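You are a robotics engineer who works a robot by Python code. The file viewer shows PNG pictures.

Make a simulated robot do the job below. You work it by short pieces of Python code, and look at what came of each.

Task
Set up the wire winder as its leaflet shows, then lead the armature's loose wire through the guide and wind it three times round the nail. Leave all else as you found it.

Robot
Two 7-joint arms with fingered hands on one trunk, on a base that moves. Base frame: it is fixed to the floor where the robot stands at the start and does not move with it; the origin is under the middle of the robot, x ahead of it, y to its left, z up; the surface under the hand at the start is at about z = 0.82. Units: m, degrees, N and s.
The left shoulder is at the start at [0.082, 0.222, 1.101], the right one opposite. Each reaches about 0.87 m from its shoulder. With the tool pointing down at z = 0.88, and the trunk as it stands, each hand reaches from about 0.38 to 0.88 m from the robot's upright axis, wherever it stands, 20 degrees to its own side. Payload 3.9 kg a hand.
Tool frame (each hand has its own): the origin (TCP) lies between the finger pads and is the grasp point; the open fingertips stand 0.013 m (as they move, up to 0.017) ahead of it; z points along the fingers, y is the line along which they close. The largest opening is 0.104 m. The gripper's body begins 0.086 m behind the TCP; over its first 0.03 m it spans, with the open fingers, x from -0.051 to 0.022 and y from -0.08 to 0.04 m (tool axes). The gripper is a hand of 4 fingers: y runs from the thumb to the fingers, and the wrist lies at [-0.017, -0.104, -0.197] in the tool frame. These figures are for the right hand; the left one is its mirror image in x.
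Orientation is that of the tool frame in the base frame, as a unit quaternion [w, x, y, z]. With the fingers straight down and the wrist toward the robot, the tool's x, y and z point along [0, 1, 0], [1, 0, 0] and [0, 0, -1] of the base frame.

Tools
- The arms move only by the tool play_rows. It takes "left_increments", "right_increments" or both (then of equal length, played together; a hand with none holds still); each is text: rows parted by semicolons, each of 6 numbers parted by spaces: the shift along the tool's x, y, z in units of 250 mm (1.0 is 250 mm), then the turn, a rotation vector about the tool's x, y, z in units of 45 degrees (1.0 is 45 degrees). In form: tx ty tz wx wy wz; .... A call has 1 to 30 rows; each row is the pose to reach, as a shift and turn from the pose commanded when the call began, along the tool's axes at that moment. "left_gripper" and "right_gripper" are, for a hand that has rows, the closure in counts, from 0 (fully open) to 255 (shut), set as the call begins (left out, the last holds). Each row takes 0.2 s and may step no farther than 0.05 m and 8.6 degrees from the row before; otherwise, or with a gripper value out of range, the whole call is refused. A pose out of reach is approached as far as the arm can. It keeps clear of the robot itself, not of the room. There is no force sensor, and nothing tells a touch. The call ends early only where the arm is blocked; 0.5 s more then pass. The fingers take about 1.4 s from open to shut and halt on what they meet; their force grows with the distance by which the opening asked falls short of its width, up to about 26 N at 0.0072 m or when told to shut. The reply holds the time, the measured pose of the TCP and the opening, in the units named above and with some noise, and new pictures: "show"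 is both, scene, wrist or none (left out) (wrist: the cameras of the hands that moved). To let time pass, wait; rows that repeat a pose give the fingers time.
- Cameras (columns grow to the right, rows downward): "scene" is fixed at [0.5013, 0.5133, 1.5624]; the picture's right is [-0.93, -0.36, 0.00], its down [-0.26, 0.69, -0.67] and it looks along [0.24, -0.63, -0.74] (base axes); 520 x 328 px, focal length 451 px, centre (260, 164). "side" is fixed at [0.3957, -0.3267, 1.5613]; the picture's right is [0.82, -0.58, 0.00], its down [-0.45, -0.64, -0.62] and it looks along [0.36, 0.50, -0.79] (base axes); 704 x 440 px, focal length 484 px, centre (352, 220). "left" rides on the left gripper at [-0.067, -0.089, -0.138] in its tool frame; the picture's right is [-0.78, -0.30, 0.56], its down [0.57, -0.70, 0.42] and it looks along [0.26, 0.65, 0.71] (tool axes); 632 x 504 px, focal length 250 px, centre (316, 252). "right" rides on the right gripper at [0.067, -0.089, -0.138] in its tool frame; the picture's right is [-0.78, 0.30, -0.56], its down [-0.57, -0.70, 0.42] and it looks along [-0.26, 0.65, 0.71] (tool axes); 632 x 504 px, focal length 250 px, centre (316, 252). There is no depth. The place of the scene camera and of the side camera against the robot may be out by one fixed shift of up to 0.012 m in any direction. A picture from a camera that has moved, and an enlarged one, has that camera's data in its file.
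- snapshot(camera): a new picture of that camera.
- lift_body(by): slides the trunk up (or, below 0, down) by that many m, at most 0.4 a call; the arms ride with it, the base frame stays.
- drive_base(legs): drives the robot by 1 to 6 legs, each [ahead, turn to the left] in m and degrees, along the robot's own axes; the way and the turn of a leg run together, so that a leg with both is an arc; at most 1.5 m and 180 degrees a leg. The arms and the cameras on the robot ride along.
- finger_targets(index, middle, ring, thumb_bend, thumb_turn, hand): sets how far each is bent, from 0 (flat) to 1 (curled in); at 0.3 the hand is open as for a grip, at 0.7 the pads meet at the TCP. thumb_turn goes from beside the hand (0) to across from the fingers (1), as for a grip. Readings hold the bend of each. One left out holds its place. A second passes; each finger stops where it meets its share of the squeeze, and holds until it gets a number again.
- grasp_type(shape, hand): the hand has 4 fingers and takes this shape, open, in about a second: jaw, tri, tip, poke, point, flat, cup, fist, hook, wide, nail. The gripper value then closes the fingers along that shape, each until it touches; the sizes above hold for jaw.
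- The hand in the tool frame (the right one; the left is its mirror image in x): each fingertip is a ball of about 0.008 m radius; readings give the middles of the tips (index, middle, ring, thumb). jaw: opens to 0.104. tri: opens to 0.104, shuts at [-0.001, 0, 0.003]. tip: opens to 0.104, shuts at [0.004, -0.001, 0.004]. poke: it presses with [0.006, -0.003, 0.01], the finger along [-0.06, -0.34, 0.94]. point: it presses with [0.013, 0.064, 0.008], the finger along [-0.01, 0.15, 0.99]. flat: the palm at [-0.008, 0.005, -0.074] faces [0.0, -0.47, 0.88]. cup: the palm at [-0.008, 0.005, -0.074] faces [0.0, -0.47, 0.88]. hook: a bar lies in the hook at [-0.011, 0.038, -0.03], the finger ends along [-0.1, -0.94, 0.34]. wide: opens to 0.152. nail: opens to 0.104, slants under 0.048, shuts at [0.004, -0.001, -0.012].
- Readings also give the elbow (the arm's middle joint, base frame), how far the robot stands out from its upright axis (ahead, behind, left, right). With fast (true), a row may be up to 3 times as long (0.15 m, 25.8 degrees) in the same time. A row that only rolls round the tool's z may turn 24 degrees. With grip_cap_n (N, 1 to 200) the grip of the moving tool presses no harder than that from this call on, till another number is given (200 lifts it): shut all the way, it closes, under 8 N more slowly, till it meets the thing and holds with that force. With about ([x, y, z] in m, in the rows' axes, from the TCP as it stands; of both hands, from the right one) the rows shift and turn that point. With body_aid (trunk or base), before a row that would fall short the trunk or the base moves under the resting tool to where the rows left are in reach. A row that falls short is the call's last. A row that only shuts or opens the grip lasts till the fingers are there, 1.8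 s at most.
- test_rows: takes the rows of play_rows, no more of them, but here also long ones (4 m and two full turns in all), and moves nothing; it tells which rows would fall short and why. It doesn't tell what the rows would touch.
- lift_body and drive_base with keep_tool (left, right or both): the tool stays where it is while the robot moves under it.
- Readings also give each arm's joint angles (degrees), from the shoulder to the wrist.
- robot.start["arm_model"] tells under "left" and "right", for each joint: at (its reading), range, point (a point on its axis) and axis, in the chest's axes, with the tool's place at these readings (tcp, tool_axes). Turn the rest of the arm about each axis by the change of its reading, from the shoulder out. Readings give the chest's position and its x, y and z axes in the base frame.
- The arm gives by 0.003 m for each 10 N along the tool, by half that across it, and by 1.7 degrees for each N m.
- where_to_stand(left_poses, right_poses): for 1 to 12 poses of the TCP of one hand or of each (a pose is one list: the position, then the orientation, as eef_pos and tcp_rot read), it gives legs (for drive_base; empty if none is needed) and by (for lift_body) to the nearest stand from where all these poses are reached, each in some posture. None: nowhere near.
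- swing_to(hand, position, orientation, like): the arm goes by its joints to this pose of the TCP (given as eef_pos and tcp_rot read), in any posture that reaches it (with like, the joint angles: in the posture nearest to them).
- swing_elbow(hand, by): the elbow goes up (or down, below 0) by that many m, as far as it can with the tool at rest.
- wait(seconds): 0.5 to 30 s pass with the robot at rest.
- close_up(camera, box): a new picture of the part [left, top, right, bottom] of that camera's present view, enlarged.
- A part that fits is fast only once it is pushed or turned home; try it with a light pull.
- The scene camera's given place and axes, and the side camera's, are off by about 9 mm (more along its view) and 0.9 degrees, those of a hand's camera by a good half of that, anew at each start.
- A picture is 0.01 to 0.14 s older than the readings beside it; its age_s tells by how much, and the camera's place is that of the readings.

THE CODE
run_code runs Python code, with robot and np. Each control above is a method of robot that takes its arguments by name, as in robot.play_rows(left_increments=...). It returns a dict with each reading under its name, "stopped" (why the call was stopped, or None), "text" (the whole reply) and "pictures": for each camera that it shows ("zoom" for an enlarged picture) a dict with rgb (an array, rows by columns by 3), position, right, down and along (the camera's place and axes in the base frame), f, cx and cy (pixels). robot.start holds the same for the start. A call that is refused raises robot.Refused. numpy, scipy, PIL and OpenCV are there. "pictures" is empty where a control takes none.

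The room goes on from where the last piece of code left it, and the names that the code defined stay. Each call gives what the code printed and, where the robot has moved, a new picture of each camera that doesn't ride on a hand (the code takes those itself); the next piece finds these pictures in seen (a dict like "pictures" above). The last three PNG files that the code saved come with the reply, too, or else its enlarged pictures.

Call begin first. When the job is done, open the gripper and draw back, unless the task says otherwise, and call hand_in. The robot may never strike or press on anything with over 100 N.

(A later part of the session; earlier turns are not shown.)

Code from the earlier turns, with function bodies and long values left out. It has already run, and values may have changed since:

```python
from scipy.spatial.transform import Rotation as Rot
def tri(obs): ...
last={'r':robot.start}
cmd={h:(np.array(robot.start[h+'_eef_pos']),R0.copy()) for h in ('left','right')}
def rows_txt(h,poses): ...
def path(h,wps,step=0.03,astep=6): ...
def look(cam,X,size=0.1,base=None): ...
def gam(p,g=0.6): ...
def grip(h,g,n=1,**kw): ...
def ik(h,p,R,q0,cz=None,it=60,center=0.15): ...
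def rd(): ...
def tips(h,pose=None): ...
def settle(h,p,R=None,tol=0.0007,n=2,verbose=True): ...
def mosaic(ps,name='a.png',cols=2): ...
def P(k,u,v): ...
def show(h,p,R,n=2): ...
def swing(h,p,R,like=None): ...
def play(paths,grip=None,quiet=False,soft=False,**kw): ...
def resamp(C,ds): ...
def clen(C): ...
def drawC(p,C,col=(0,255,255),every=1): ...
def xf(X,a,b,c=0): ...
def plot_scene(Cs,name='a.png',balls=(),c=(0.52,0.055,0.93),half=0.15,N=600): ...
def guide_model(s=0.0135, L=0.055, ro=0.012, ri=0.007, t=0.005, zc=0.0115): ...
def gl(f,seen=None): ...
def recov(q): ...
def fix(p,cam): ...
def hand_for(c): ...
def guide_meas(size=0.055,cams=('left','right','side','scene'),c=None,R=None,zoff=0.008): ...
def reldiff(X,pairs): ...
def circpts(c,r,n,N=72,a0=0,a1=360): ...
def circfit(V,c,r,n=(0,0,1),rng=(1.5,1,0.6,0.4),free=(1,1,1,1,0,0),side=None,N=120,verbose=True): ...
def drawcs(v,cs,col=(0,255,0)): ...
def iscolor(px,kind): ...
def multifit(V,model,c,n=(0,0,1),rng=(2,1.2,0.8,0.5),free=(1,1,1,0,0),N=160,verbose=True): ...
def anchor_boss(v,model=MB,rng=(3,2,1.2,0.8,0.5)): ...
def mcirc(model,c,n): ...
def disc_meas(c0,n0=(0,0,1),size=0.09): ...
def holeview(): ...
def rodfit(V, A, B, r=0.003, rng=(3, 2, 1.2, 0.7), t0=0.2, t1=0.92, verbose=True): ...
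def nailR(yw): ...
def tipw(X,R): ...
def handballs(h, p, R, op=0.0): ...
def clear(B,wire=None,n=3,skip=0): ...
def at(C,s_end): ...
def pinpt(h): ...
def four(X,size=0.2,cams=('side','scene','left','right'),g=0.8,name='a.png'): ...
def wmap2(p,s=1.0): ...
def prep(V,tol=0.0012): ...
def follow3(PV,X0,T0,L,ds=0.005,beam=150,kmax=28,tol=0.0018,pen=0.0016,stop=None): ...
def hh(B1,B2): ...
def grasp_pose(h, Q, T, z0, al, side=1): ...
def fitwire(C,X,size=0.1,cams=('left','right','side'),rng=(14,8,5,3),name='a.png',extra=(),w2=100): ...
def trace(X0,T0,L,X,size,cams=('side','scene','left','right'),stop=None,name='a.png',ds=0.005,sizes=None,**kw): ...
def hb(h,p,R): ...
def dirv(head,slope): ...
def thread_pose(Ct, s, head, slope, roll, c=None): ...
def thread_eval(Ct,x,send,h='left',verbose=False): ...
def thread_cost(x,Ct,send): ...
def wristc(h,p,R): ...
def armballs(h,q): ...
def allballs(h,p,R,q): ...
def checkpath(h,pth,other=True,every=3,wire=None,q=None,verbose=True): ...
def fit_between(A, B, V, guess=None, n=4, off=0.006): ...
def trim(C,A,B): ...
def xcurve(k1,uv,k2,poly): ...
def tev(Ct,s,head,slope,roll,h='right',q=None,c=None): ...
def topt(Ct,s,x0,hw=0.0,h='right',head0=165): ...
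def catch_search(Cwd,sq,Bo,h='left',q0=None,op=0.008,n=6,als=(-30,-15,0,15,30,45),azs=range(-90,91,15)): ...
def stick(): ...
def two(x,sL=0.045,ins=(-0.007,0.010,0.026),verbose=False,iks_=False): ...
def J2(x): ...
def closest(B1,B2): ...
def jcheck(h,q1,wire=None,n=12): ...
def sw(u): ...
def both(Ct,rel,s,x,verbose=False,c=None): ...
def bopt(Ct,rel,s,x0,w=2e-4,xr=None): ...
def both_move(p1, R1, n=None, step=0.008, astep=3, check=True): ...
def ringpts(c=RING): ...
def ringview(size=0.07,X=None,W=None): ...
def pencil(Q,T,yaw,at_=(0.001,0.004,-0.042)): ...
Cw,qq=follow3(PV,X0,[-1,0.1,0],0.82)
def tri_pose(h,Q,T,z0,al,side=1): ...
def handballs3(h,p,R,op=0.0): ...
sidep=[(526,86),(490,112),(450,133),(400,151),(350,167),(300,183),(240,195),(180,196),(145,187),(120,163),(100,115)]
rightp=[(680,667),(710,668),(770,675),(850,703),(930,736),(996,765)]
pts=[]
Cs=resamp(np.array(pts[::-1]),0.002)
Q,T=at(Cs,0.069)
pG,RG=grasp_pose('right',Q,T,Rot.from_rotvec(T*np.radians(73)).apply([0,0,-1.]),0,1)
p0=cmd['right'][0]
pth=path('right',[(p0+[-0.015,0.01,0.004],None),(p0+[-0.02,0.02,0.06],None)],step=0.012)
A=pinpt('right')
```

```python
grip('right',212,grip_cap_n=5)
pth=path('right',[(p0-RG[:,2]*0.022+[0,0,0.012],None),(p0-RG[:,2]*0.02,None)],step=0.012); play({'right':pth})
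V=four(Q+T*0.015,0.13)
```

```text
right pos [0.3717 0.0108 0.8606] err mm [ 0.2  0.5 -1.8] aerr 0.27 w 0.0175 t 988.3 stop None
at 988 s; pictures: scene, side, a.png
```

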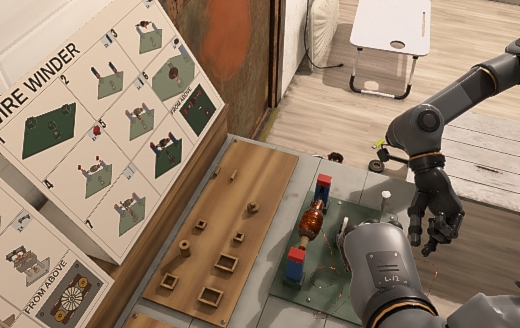

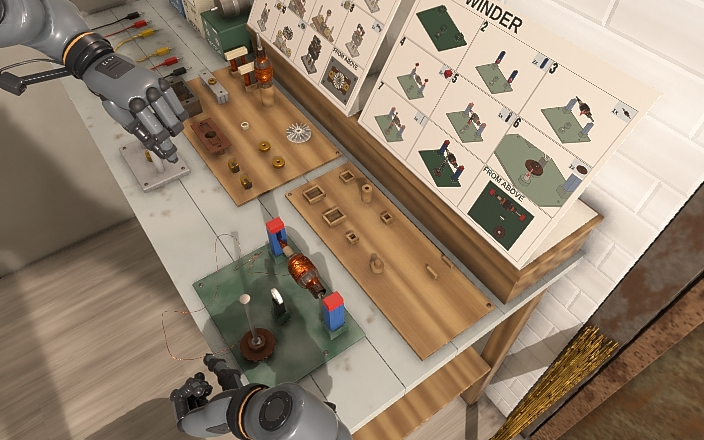

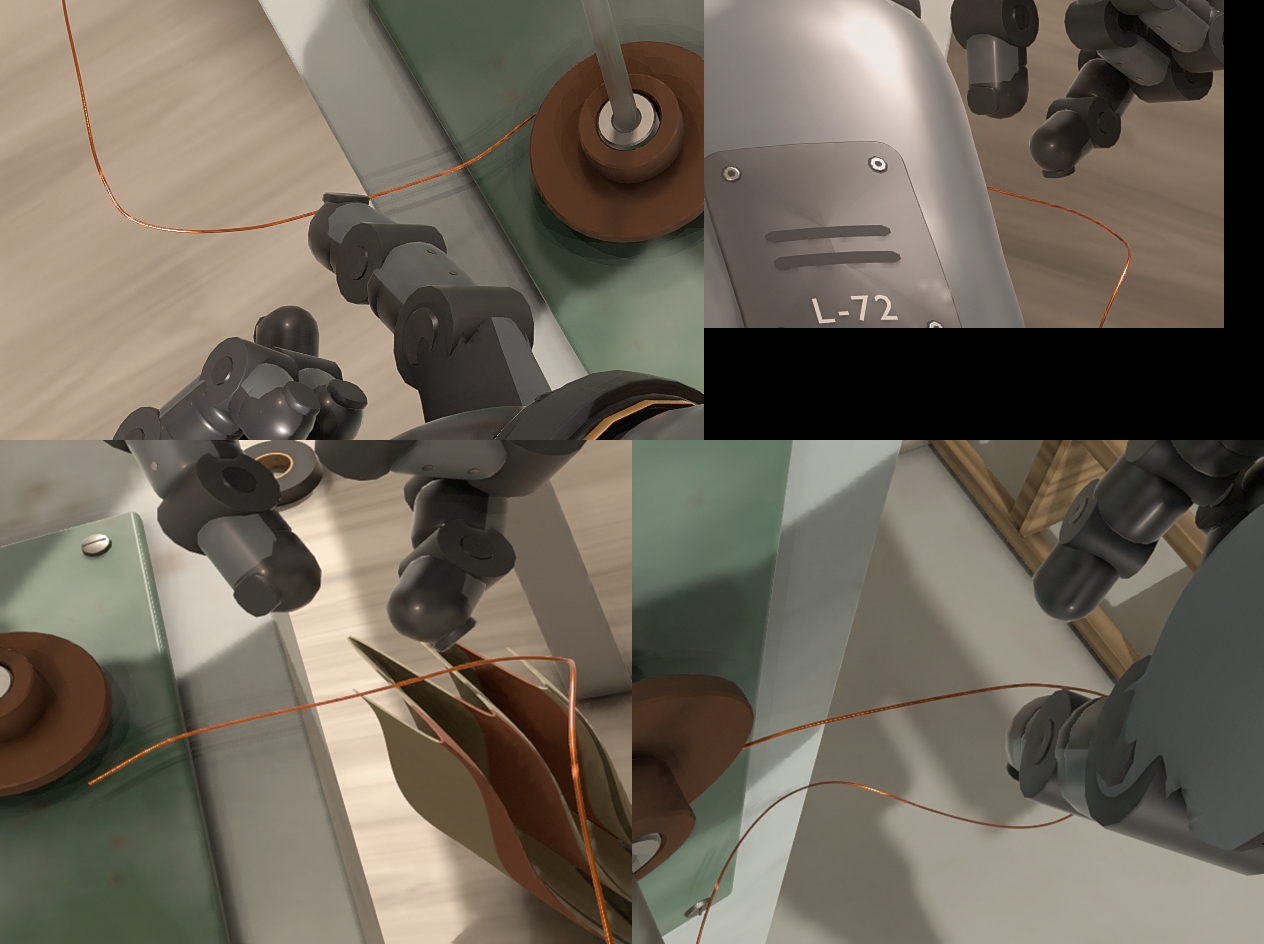

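```python
tp=tips('right')
Xi,e=tri([P(2,422,608),P(0,289,333),P(1,1056,147),P(3,1067,588)]); print('index',Xi,e,np.round((Xi-tp[0])*1e3,1))
Xi2,e=tri([P(2,422,608),P(0,289,333)]); print('index L+S',np.round((Xi2-tp[0])*1e3,1),e)
Xi3,e=tri([P(2,422,608),P(3,1067,588)]); print('index L+R',np.round((Xi3-tp[0])*1e3,1),e)
Xt,e=tri([P(2,285,578),P(0,343,231),P(1,1000,90)]); print('thumb',Xt,e,np.round((Xt-tp[3])*1e3,1))
sidep=[(535,115),(500,140),(460,163),(420,179),(370,196),(318,212),(260,226),(200,232),(150,226),(120,208),(100,165)]
rightp=[(745,746),(800,728),(880,707),(960,692),(1030,685),(1070,688),(1105,695)]
scenep=[(988,188),(1050,202),(1100,222),(1127,243)]
for uv in [(175,738),(250,717),(320,702),(380,689),(440,672),(500,659)]:
    X,b=xcurve(2,uv,0,sidep); X2,b2=xcurve(2,uv,3,rightp); print(np.round(X,4),round(b[0],4),np.round(X2,4),round(b2[0],4))
for uv in scenep[:3]:
    X,b=xcurve(1,uv,0,sidep); X2,b2=xcurve(1,uv,3,rightp); print(np.round(X,4),round(b[0],4),np.round(X2,4),round(b2[0],4))
```

```text
index [0.3643 0.0111 0.8464] [0.0017, 0.0008, 0.0012, 0.0015] [1.5 0.4 1.5]
index L+S [2.3 0.5 3.1] [0.0006, 0.0006]
index L+R [ 2.3 -1.7  1.3] [0.0009, 0.0009]
thumb [0.3865 0.0156 0.8711] [0.0003, 0.0002, 0.0002] [-0.8  0.5  2. ]
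[0.4202 0.03   0.8417] 0.0001 [0.4208 0.028  0.8394] 0.0
[0.4035 0.0312 0.8456] 0.0 [0.404  0.029  0.8431] 0.0001
[0.3892 0.0334 0.8489] 0.0001 [0.3894 0.0316 0.8468] 0.0001
[0.3774 0.0357 0.8521] 0.0002 [0.3776 0.0342 0.8503] 0.0
[0.3661 0.0383 0.8569] 0.0001 [0.3663 0.0365 0.8548] 0.0
[0.3558 0.0421 0.8618] 0.0001 [0.3558 0.0405 0.8599] 0.0
[0.3817 0.0358 0.8489] 0.0001 [0.3816 0.0353 0.848 ] 0.0001
[0.365  0.0391 0.8563] 0.0 [0.3648 0.0381 0.8548] 0.0
[0.3517 0.0453 0.8631] 0.0 [0.3513 0.044  0.8612] 0.0001
at 988 s; pictures: none, as the robot has not moved
```

```python
Q=np.array([0.3765,0.0354,0.8495]); T=np.array([0.93,-0.2,-0.31]); T/=np.linalg.norm(T)
pG,RG=grasp_pose('right',Q,T,Rot.from_rotvec(T*np.radians(73)).apply([0,0,-1.]),0,1); pG=pG+RG[:,2]*0.001
pth=path('right',[(pG-RG[:,2]*0.018,RG),(pG,RG)],step=0.008,astep=5); play({'right':pth}); settle('right',pG,tol=0.0005)
grip('right',240,grip_cap_n=5); print(last['r']['right_fingertips'])
V=four(Q,0.05)
```

```text
right pos [0.3721 0.0341 0.8514] err mm [-1.2 -0.3 -0.6] aerr 0.21 w 0.0175 t 989.8 stop None
settled [0.3731 0.034  0.8522] err [-0.1 -0.4  0.3] cmd off [1.5 0.1 0.2]
[[0.0083, 0.0095, 0.0037], [-0.0105, -0.0047, -0.0457], [-0.0294, -0.0068, -0.0543], [-0.0006, -0.0106, 0.0034]]
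at 992 s; pictures: scene, side, a.png
```

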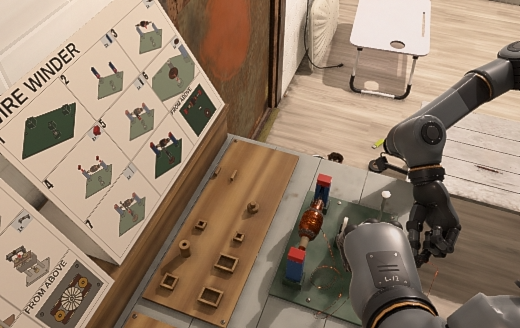

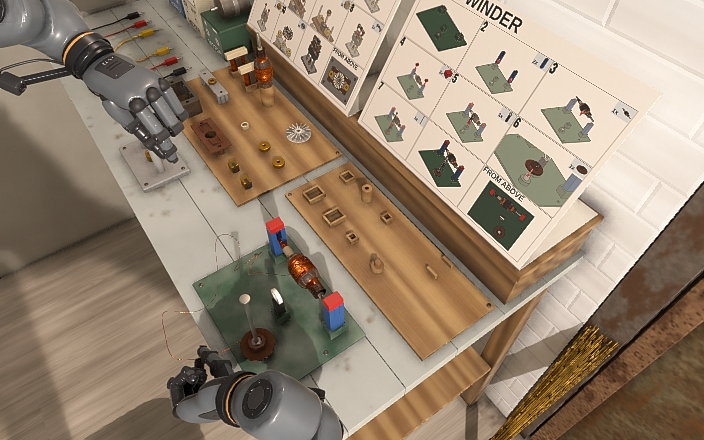

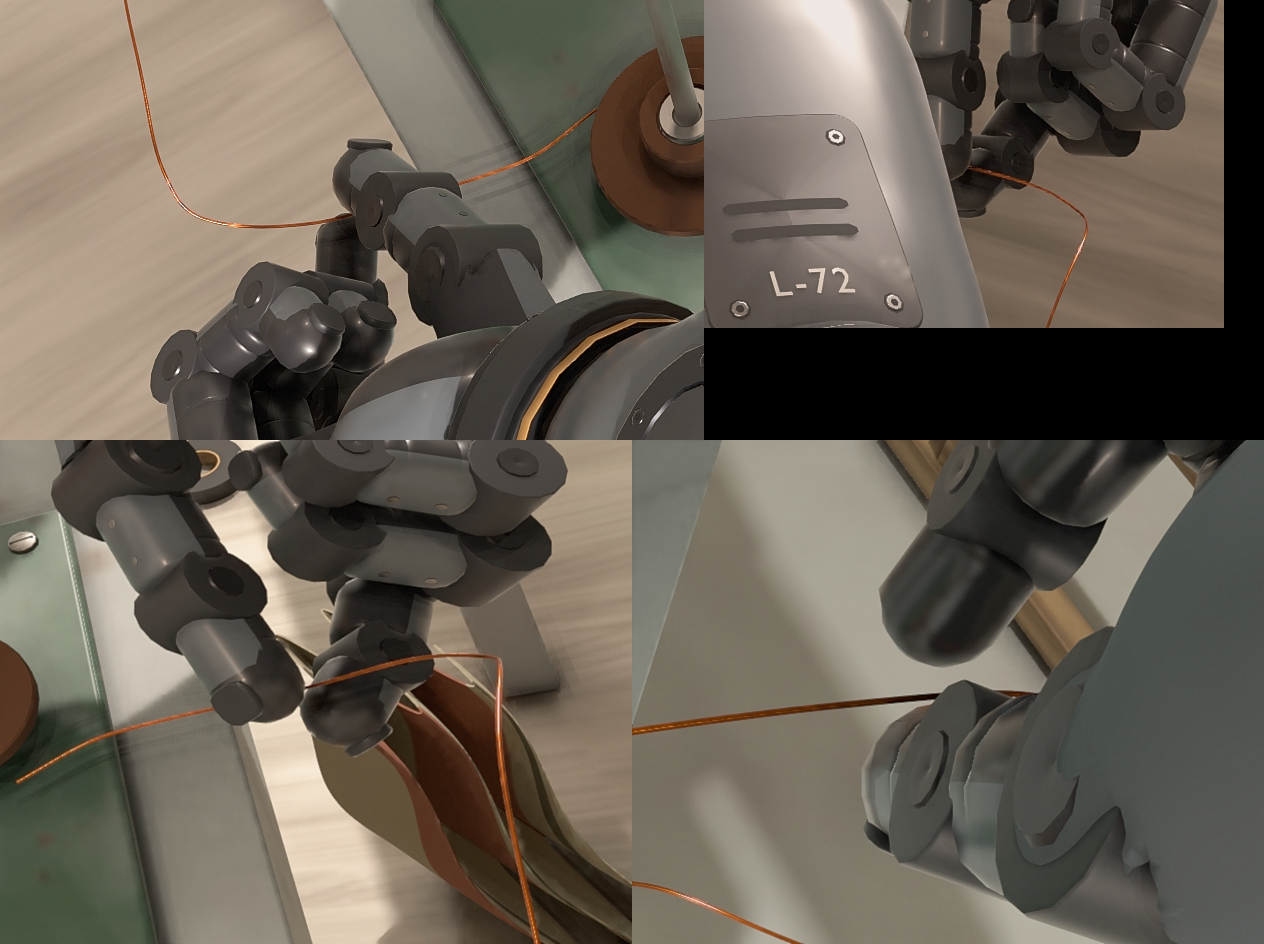

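```python
grip('right',255,grip_cap_n=3); print(last['r']['right_fingertips'])
V=four(Q,0.05)
```

```text
[[0.0068, 0.0042, 0.0041], [-0.0108, -0.0035, -0.0483], [-0.0297, -0.0069, -0.0573], [0.0, -0.0041, 0.0033]]
at 993 s; pictures: scene, side, a.png
```

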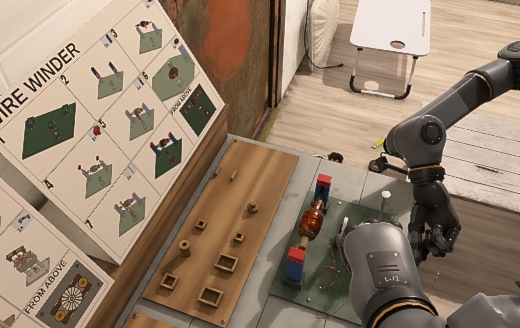

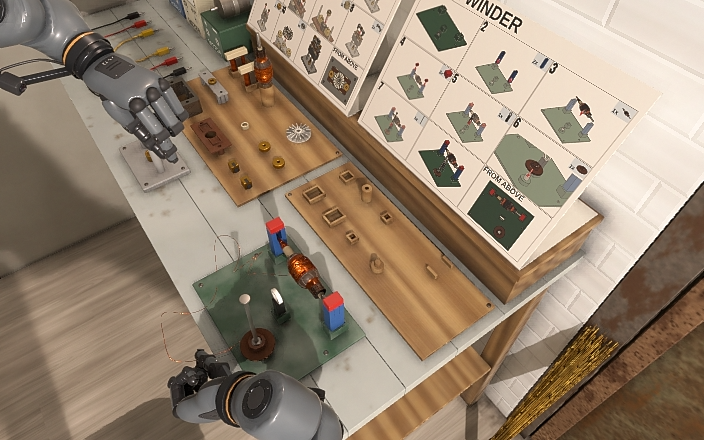

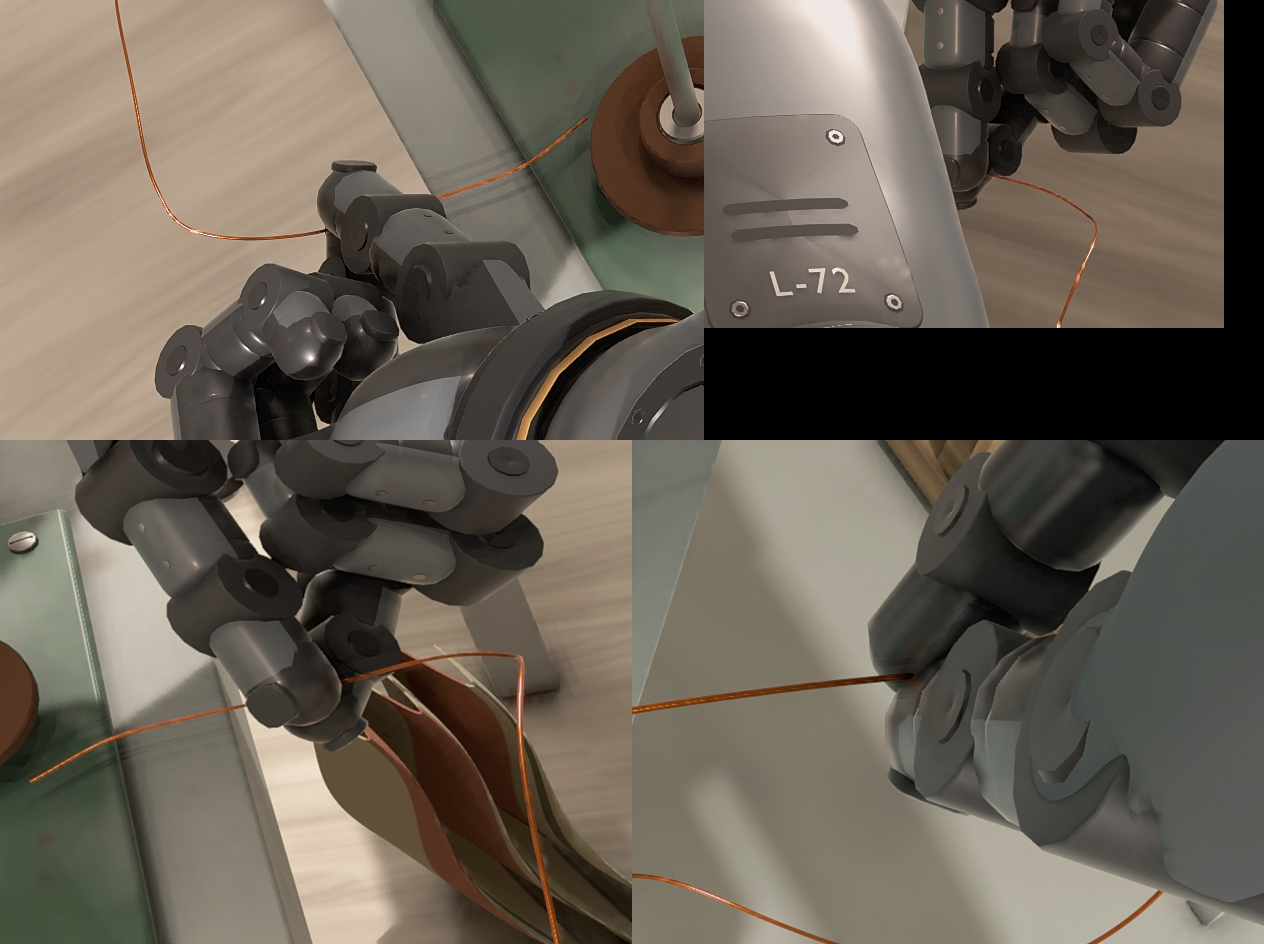

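```python
p0=cmd['right'][0]
pth=path('right',[(p0+[-0.008,0.008,0.012],None),(p0+[-0.012,0.02,0.07],None)],step=0.012); play({'right':pth})
A=pinpt('right'); V=four(A+[0.02,0.02,-0.01],0.2)
RLs=sw(0)[1]; pso=np.array([0.53,0.27,1.17]); q1,e,m=ik('left',pso,RLs,np.array([12,70,10,125,89,-49,89.]),it=60); print(np.round(q1),m); jcheck('left',q1,Cw,n=25)
```

```text
right pos [0.363  0.056  0.9208] err mm [ 0.3  1.5 -1.4] aerr 0.08 w 0.0001 t 994.7 stop None
[  94.   84.  -67.   73.  157. -113.  160.] 2.370467056624463
other 215 [('trunk', 81.6), ('rods', 121.8), ('tray2', 175.7), ('wire', 177.1), ('postL', 182.2)]
at 995 s; pictures: scene, side, a.png
```

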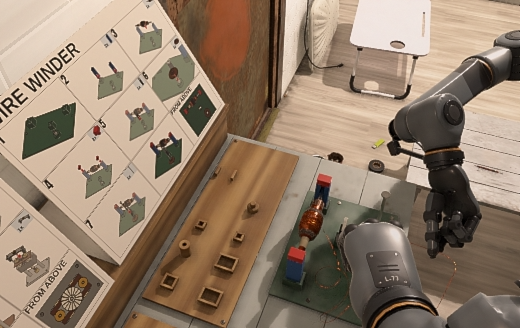

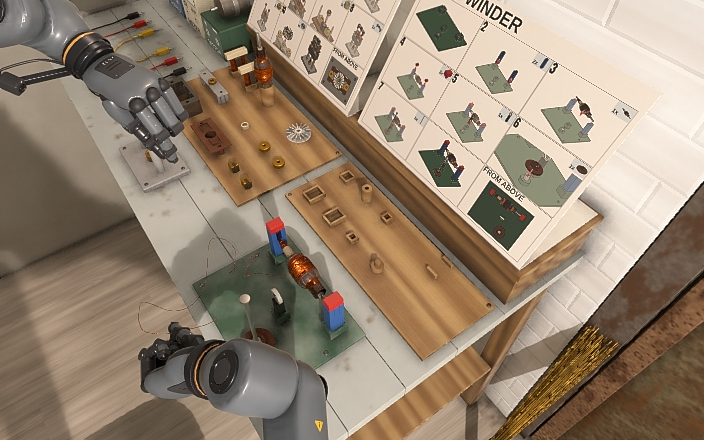

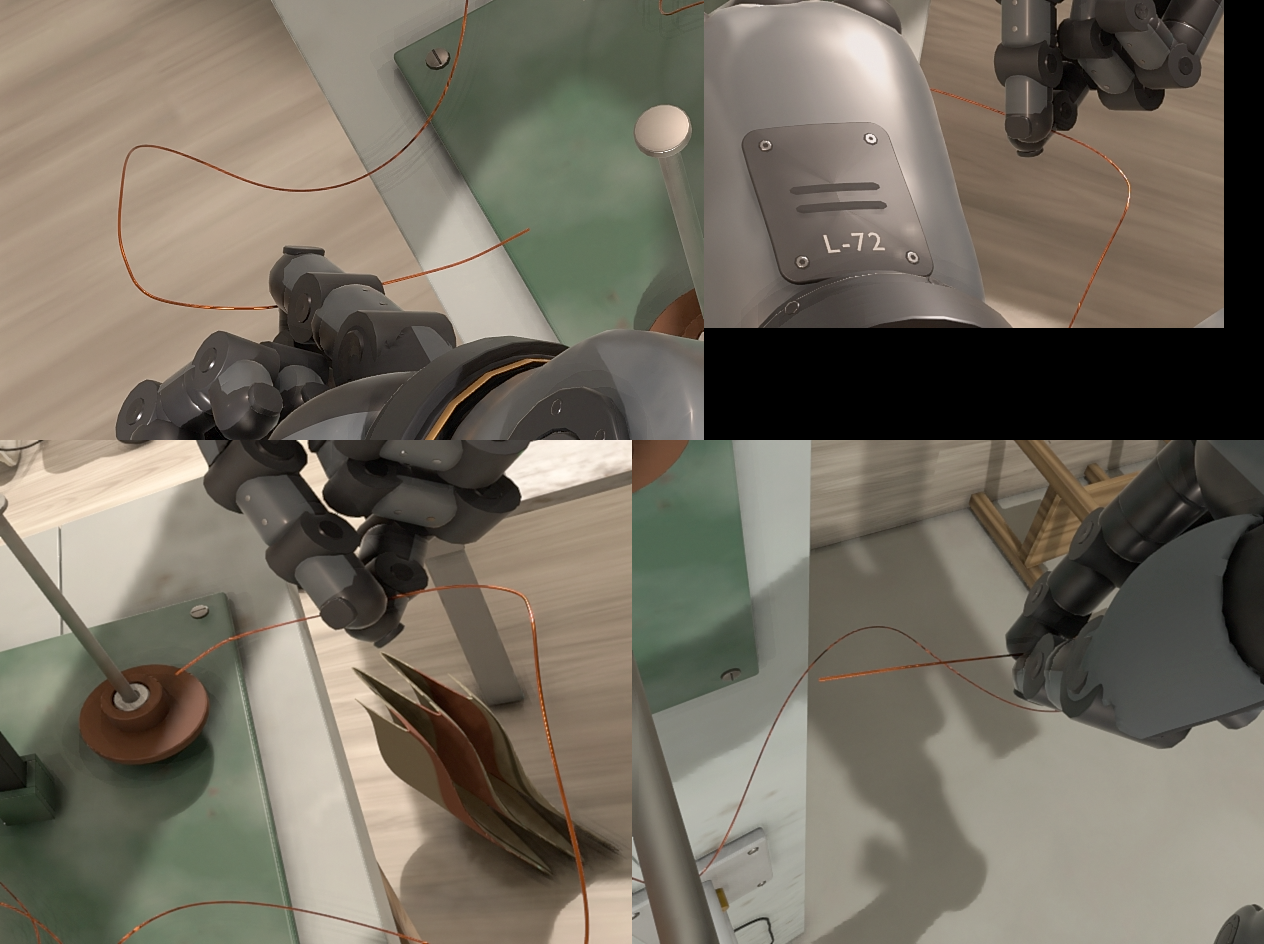

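```python
_,RLs=grasp_pose('left',np.zeros(3),np.array([-0.6,0.1,0.79])/np.linalg.norm([-0.6,0.1,0.79]),dirv(-80,22),-25,1)
pso=np.array([0.53,0.29,1.17]); q1,e,m=ik('left',pso,RLs,np.array([12,70,10,125,89,-49,89.]),it=60); print(np.round(q1),m,show('left',pso,RLs,3)); jcheck('left',q1,Cw,n=25)
def rp(Q,T,z,al=0):
    T=np.array(T,float)/np.linalg.norm(T); return grasp_pose('right',np.array(Q,float),T,z,al,1)
wps=[rp([0.375,0.08,0.99],dirv(-5,-8),[0,0.96,-0.27]),rp([0.41,0.085,1.07],dirv(5,-45),[0,0.96,-0.27]),rp([0.48,0.075,1.10],[0,0.25,0.97],[0,0.96,-0.27])]
pth=path('right',wps,step=0.015,astep=5); checkpath('right',pth); print(len(pth))
```

```text
[  8.  66.  30. 117. 110. -58.  52.] 26.720459119854453 [([8, 65, 30, 117, 109, -59, 53], 26), ([13, 61, 22, 97, -67, 64, -148], 23), ([14, 134, -19, 101, -145, -46, -18], 13)]
other 134 [('trunk', 91.1), ('rods', 106.6), ('head', 148.5), ('nail', 156.7), ('tray2', 175.2)]
right margin 21 other arm 107 [('head', 43.9), ('nail', 49.6), ('A_head', 54.4), ('A_nail', 63.1)] q [68, 66, -46, 120, -99, 48, -52]
24
at 995 s; pictures: none, as the robot has not moved
```

```python
swing('left',pso,RLs,like=q1)
wps=[rp([0.385,0.05,1.02],[0.93,-0.2,-0.31],[0.1,0.88,-0.45]),rp([0.43,0.03,1.08],[0.45,-0.5,-0.75],[0.05,0.82,-0.55]),rp([0.50,0.03,1.085],[-0.3,-0.5,-0.8],[0.05,0.8,-0.58]),rp([0.565,0.035,1.045],[-0.8,-0.15,-0.58],[0.2,0.75,-0.6])]
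q=None
for w in wps: print(np.round(w[1][:,2],2),end=' ')
pth=path('right',wps,step=0.015,astep=5); checkpath('right',pth); print(len(pth))
pthA=path('right',wps[:2],step=0.015,astep=5); print(robot.test_rows(right_increments=rows_txt('right',pthA))['text'][:30])
```

```text
left pos [0.5316 0.289  1.17  ] err mm [ 1.6 -1.   0. ] aerr 0.31 w 0.0113 t 1001.1 stop None
[-36.9, 100.2, 53.7, 107.8, 158.3, -37.1, 22.0]
[ 0.05  0.9  -0.44] [ 0.04  0.84 -0.54] [ 0.07  0.83 -0.55] [ 0.27  0.78 -0.57] right margin 28 other arm 247 [('head', 40.1), ('nail', 46.3), ('A_head', 55.7), ('A_nail', 64.1)] q [54, 59, -57, 101, -6, 29, 73]
33
every row is in reach
right fi
at 1001 s; pictures: scene, side
```

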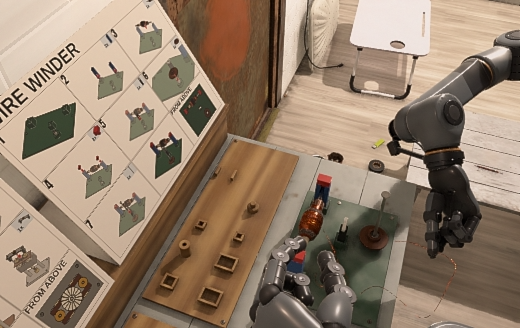

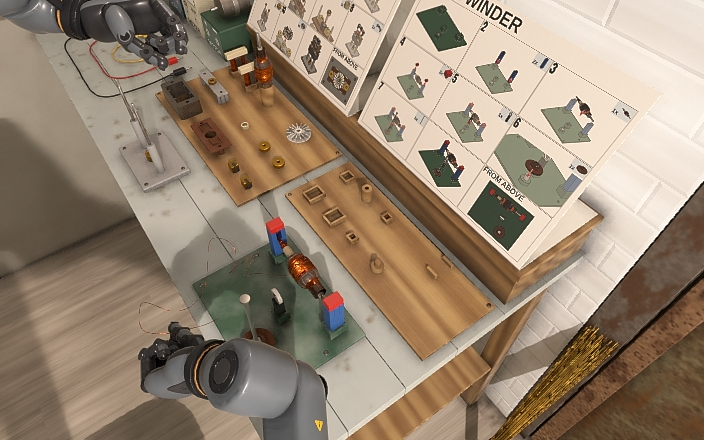

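```python
play({'right':pthA})
A=pinpt('right'); V=four(A+[0.0,0.04,-0.05],0.30)
```

```text
right pos [0.4296 0.0305 1.0854] err mm [0.5 1.1 0.8] aerr 0.18 w 0.0001 t 1004.8 stop None
at 1005 s; pictures: scene, side, a.png
```

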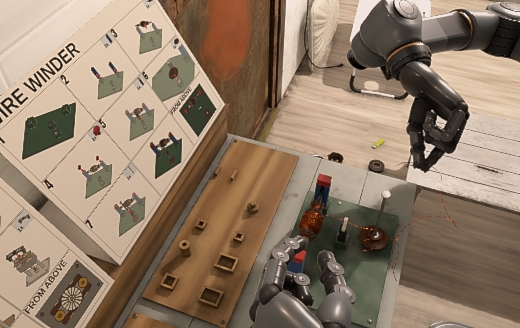

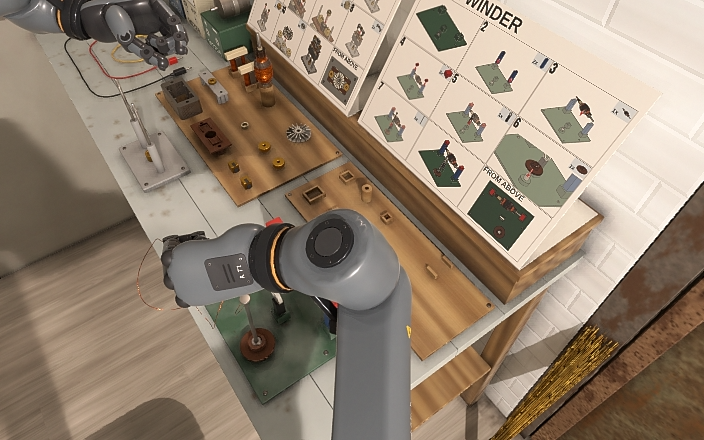

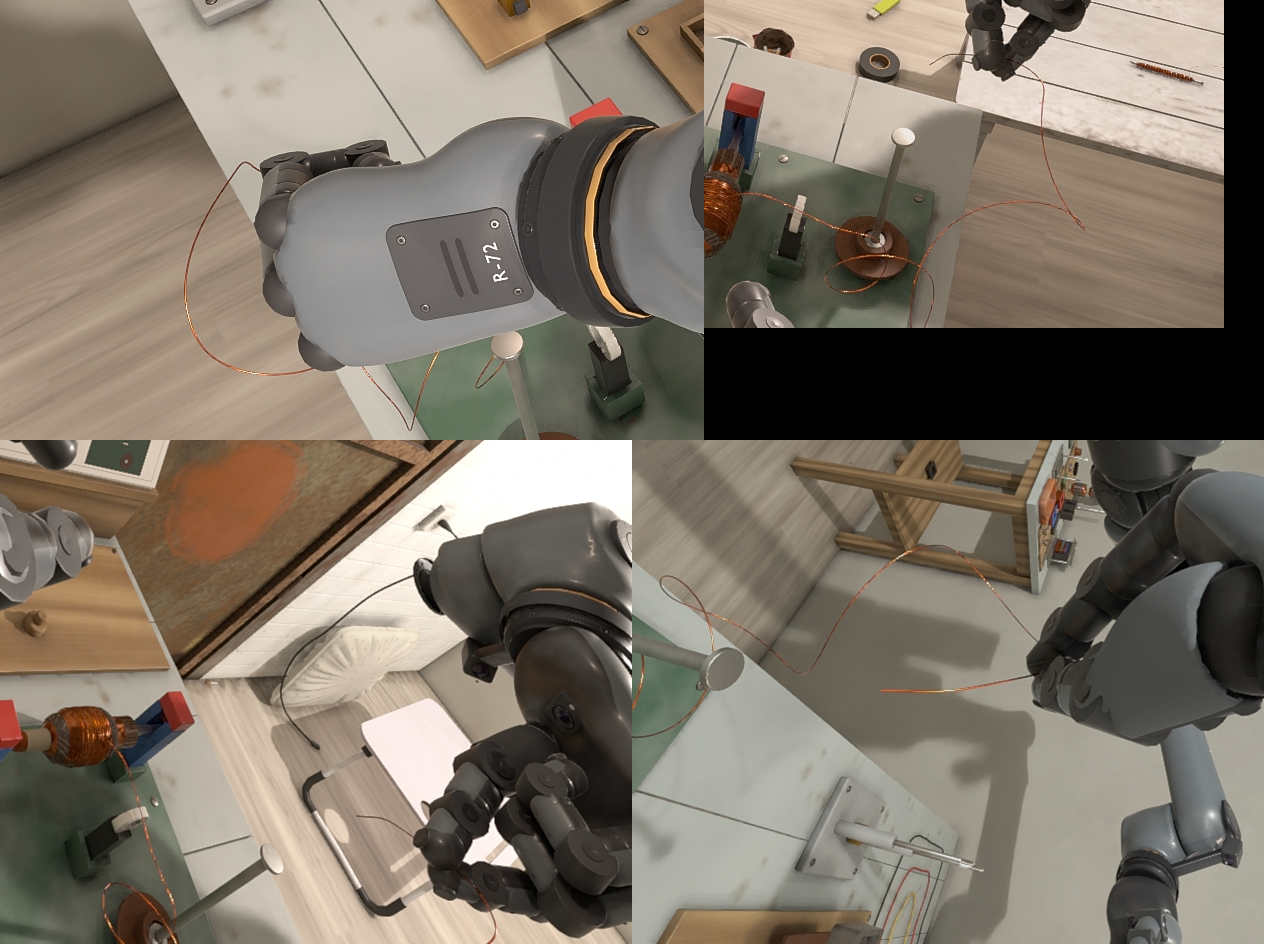

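```python
V=[look(k,[0.45,0.07,0.96],0.36) for k in ('side','scene','left','right')]; PV=prep(V)
Cw,qq=follow3(PV,np.array([0.556,0.056,0.893]),[-1,0.1,0.2],0.80,stop=A); print(np.round(Cw[::5],3),np.round(qq[::5],1))
mosaic([drawC(gam(v,0.8),Cw) for v in V],'a.png',2); plot_scene([Cw],'b.png',c=(0.46,0.09,0.96),half=0.19,N=420)
```

```text
[[0.556 0.056 0.893]
 [0.539 0.046 0.908]
 [0.516 0.049 0.917]
 [0.491 0.052 0.919]
 [0.467 0.047 0.916]
 [0.449 0.045 0.901]
 [0.453 0.054 0.879]
 [0.472 0.065 0.875]
 [0.484 0.074 0.894]
 [0.475 0.073 0.916]
 [0.453 0.066 0.923]
 [0.432 0.057 0.915]
 [0.418 0.049 0.896]
 [0.412 0.055 0.873]
 [0.412 0.076 0.86 ]
 [0.408 0.098 0.868]
 [0.408 0.113 0.887]
 [0.417 0.121 0.908]
 [0.425 0.11  0.928]
 [0.431 0.092 0.944]
 [0.428 0.074 0.96 ]
 [0.416 0.055 0.972]
 [0.396 0.044 0.982]
 [0.374 0.043 0.993]
 [0.356 0.056 1.003]
 [0.356 0.074 1.019]
 [0.367 0.085 1.038]
 [0.382 0.087 1.057]
 [0.396 0.081 1.077]
 [0.404 0.065 1.093]
 [0.412 0.042 1.09 ]
 [0.418 0.024 1.074]
 [0.419 0.003 1.062]] [-0.6  0.6  2.2  2.3  3.   1.8  2.8  2.1  2.2  2.5  1.3  2.6  2.4  2.8  2.3  2.4  1.7  2.   1.7  2.1  2.1  2.1  2.2  2.8  2.3  2.5  2.5  2.7  2.1
  2.1  1.9  2.7]
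at 1005 s; pictures: a.png, b.png
```

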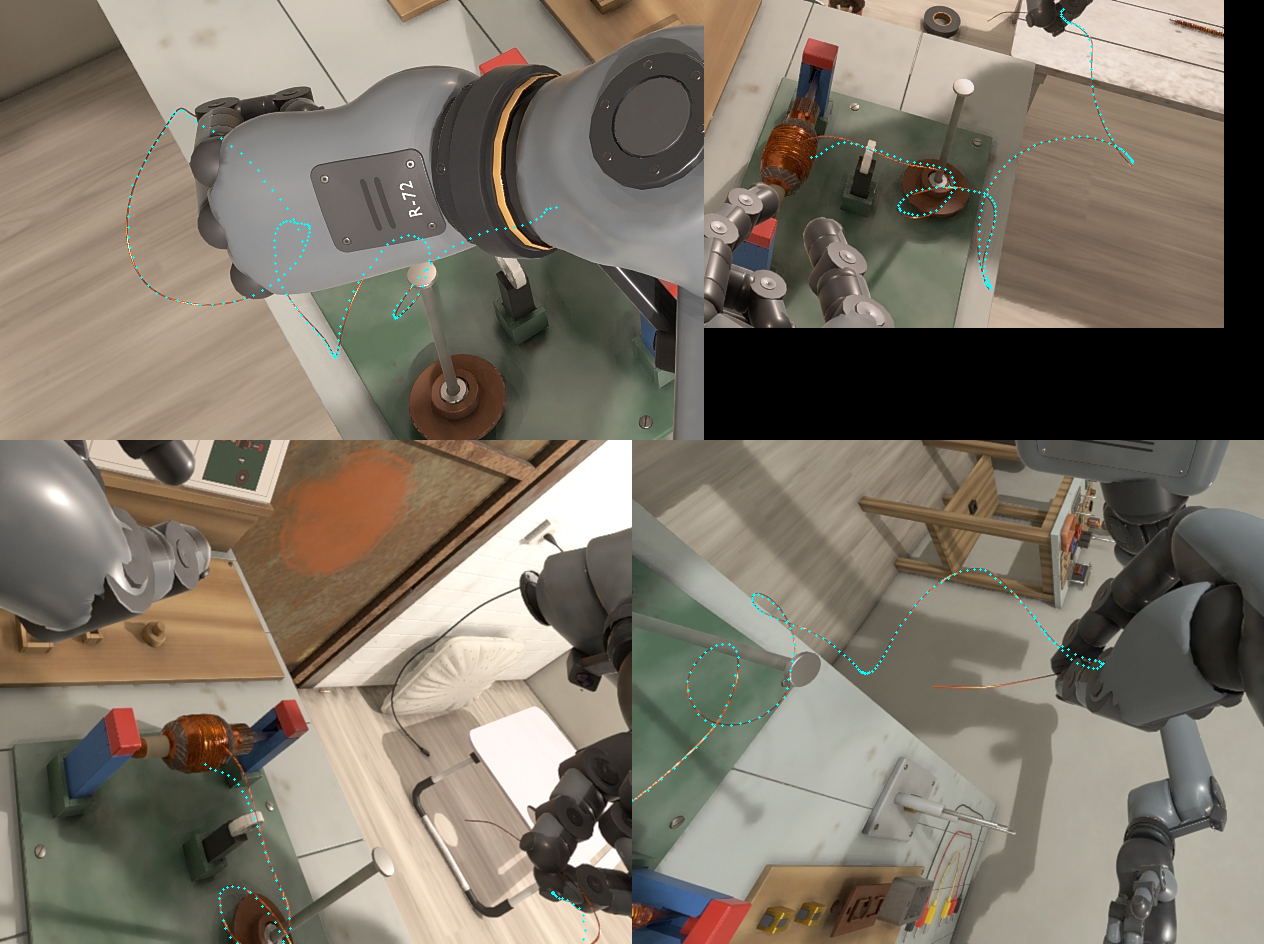

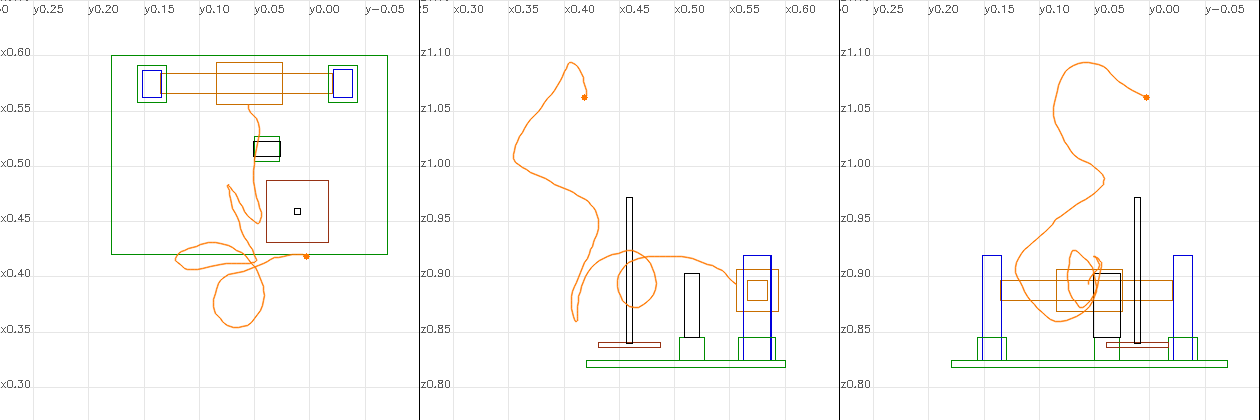

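```python
wps=[rp([0.45,0.06,1.22],[0.1,-0.6,-0.8],[0.05,0.8,-0.58]),rp([0.56,0.05,1.27],[-0.4,-0.5,-0.75],[0.1,0.8,-0.58]),rp([0.68,0.03,1.22],[-0.7,-0.15,-0.7],[0.35,0.72,-0.58]),rp([0.745,0.02,1.08],[-0.75,0.0,-0.65],[0.45,0.7,-0.55])]
pth=path('right',wps,step=0.02,astep=5); checkpath('right',pth); print(len(pth))
for w in wps: print(show('right',*w,1))
```

```text
right margin 34 other arm 220 [('board', 81.6), ('A_board', 82.9), ('head', 113.4), ('nail', 120.0)] q [69, 40, -59, 58, -8, 38, 71]
30
[([89, 54, -61, 84, -13, 76, 61], 39)]
[([94, 49, -66, 64, -4, 70, 78], 44)]
[([86, 51, -69, 67, -2, 43, 80], 64)]
[([73, 43, -67, 61, 4, 36, 65], 59)]
at 1005 s; pictures: none, as the robot has not moved
```

```python
play({'right':path('right',wps[:2],step=0.02,astep=5)})
A=pinpt('right'); V=four([0.53,0.06,1.07],0.5)
```

```text
right pos [0.5617 0.0502 1.2734] err mm [-0.3  1.1 -0.8] aerr 0.25 w 0.0001 t 1008.9 stop None
at 1009 s; pictures: scene, side, a.png
```

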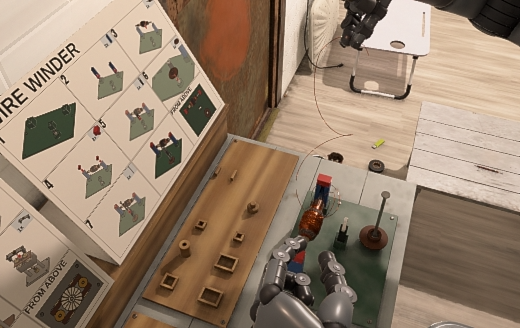

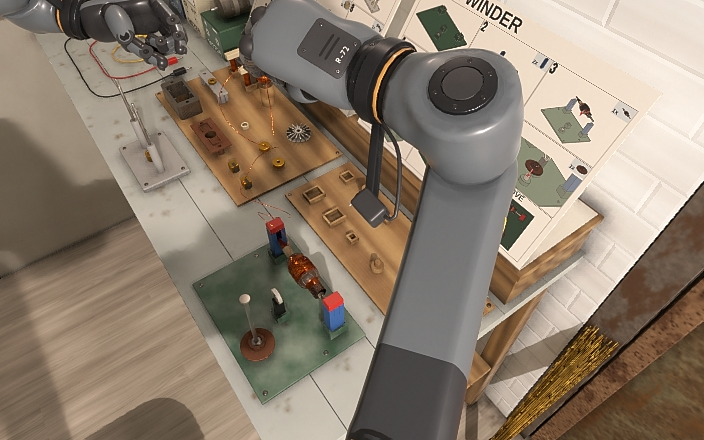

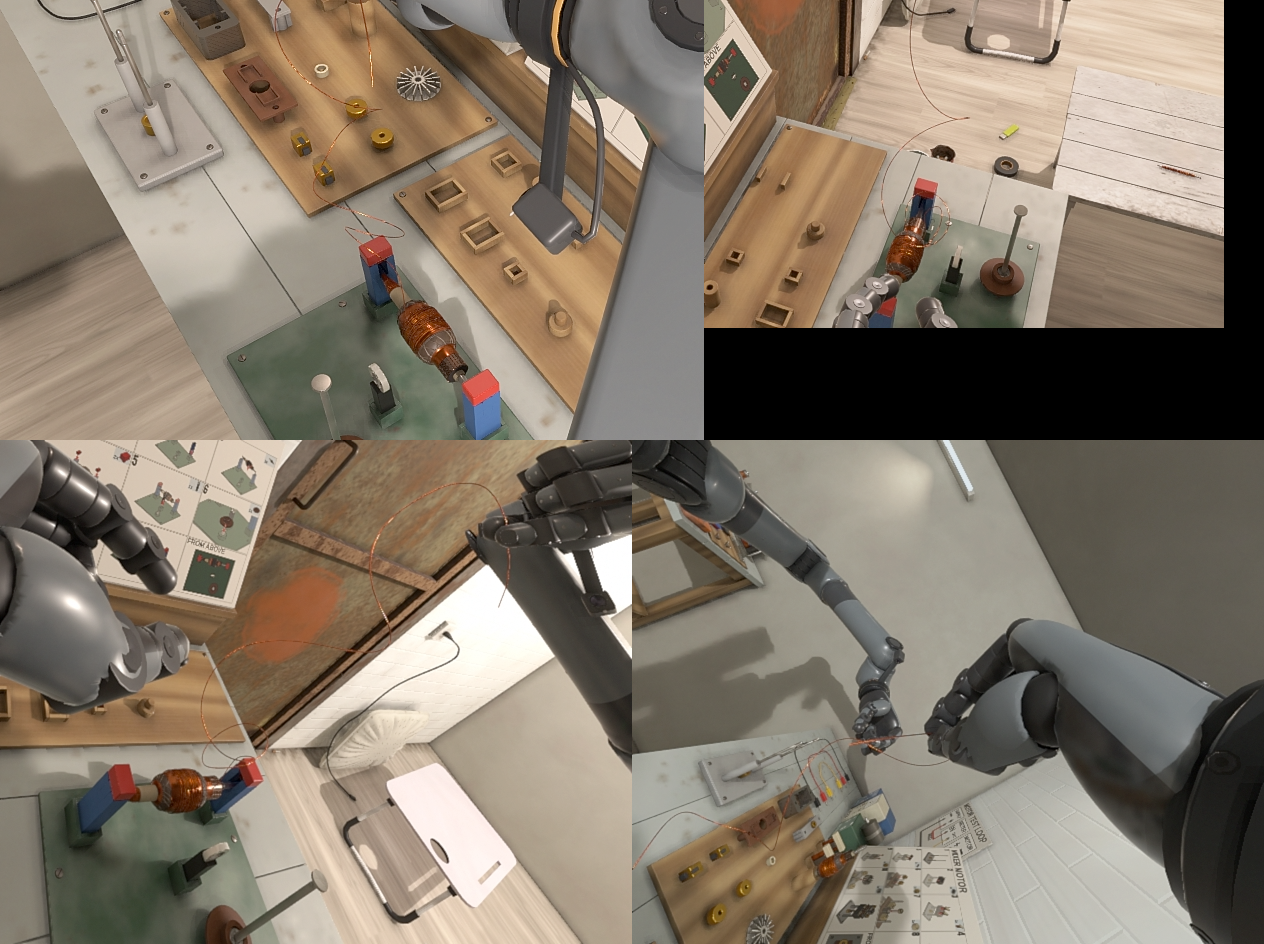

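```python
play({'right':path('right',wps[2:],step=0.02,astep=5)})
A=pinpt('right'); V=four([0.66,0.06,0.97],0.40)
```

```text
right pos [0.7464 0.016  1.0836] err mm [-0.3 -1.3  0.1] aerr 0.25 w 0.0001 t 1012.6 stop None
at 1013 s; pictures: scene, side, a.png
```

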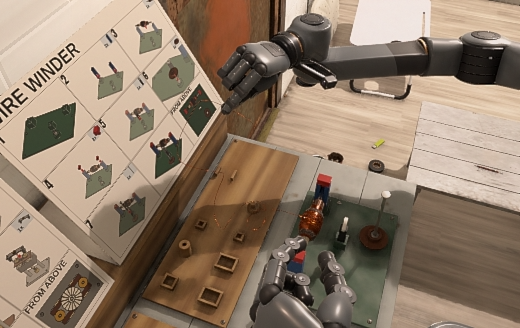

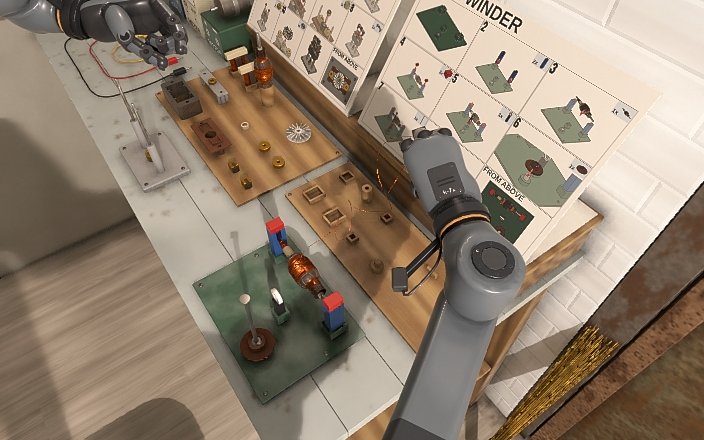

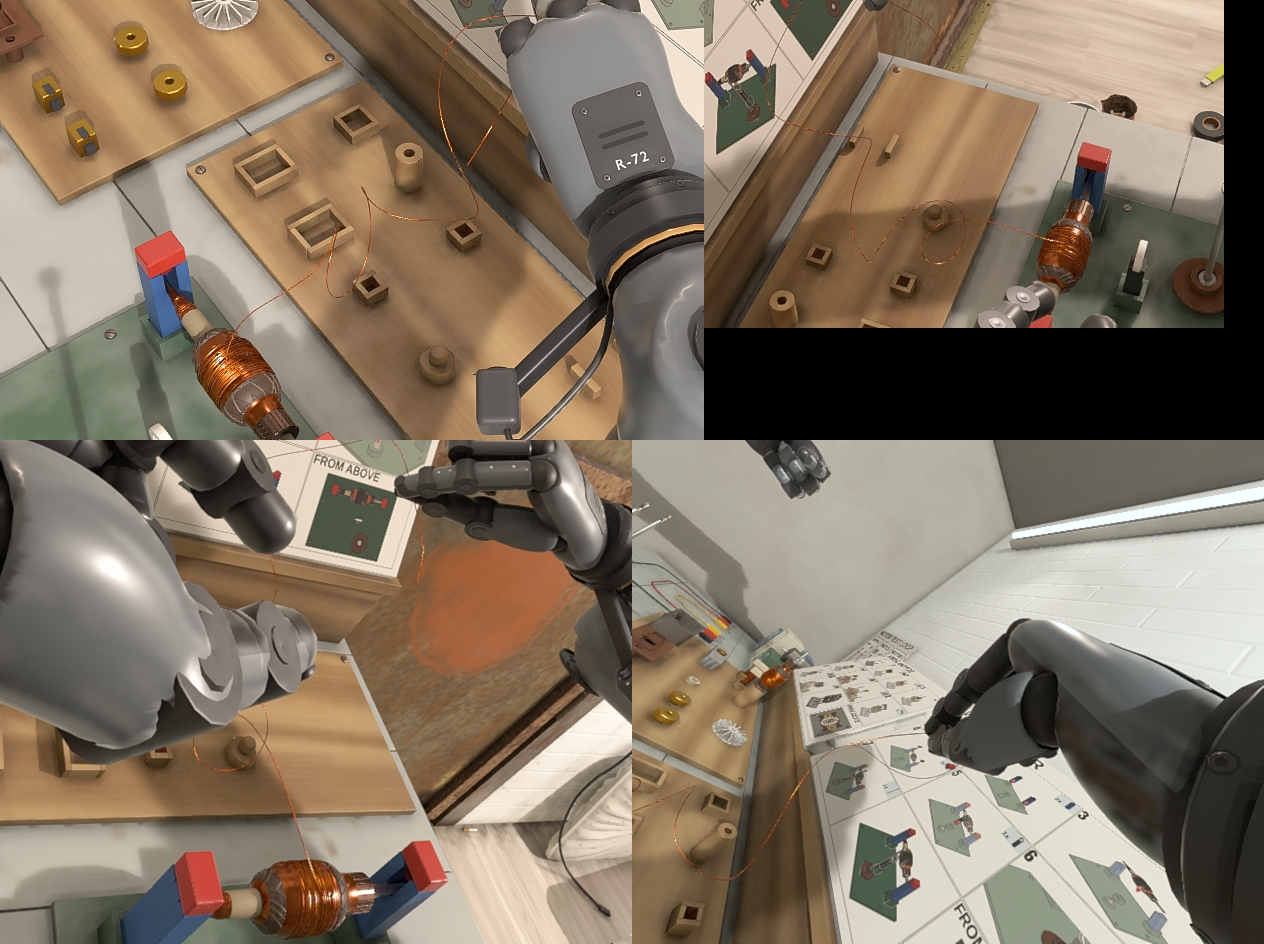

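```python
Td=dirv(178,32); zT=Rot.from_rotvec(Td*np.radians(-38)).apply([0,0,-1.])
wps=[rp([0.735,0.025,0.975],Td,zT,5),rp([0.615,0.035,0.975],Td,zT,5)]
pth=path('right',wps,step=0.018,astep=5); checkpath('right',pth); play({'right':pth})
A=pinpt('right'); V=four([0.63,0.06,0.93],0.32)
```

```text
right margin 48 other arm 279 [('postR', 53.1), ('arm', 64.2), ('head', 70.9), ('nail', 78.8)] q [57, 57, -64, 96, -20, 15, 88]
right pos [0.617  0.0334 0.979 ] err mm [-0.3  0.8  0.6] aerr 0.23 w 0.0001 t 1016.4 stop None
at 1016 s; pictures: scene, side, a.png
```

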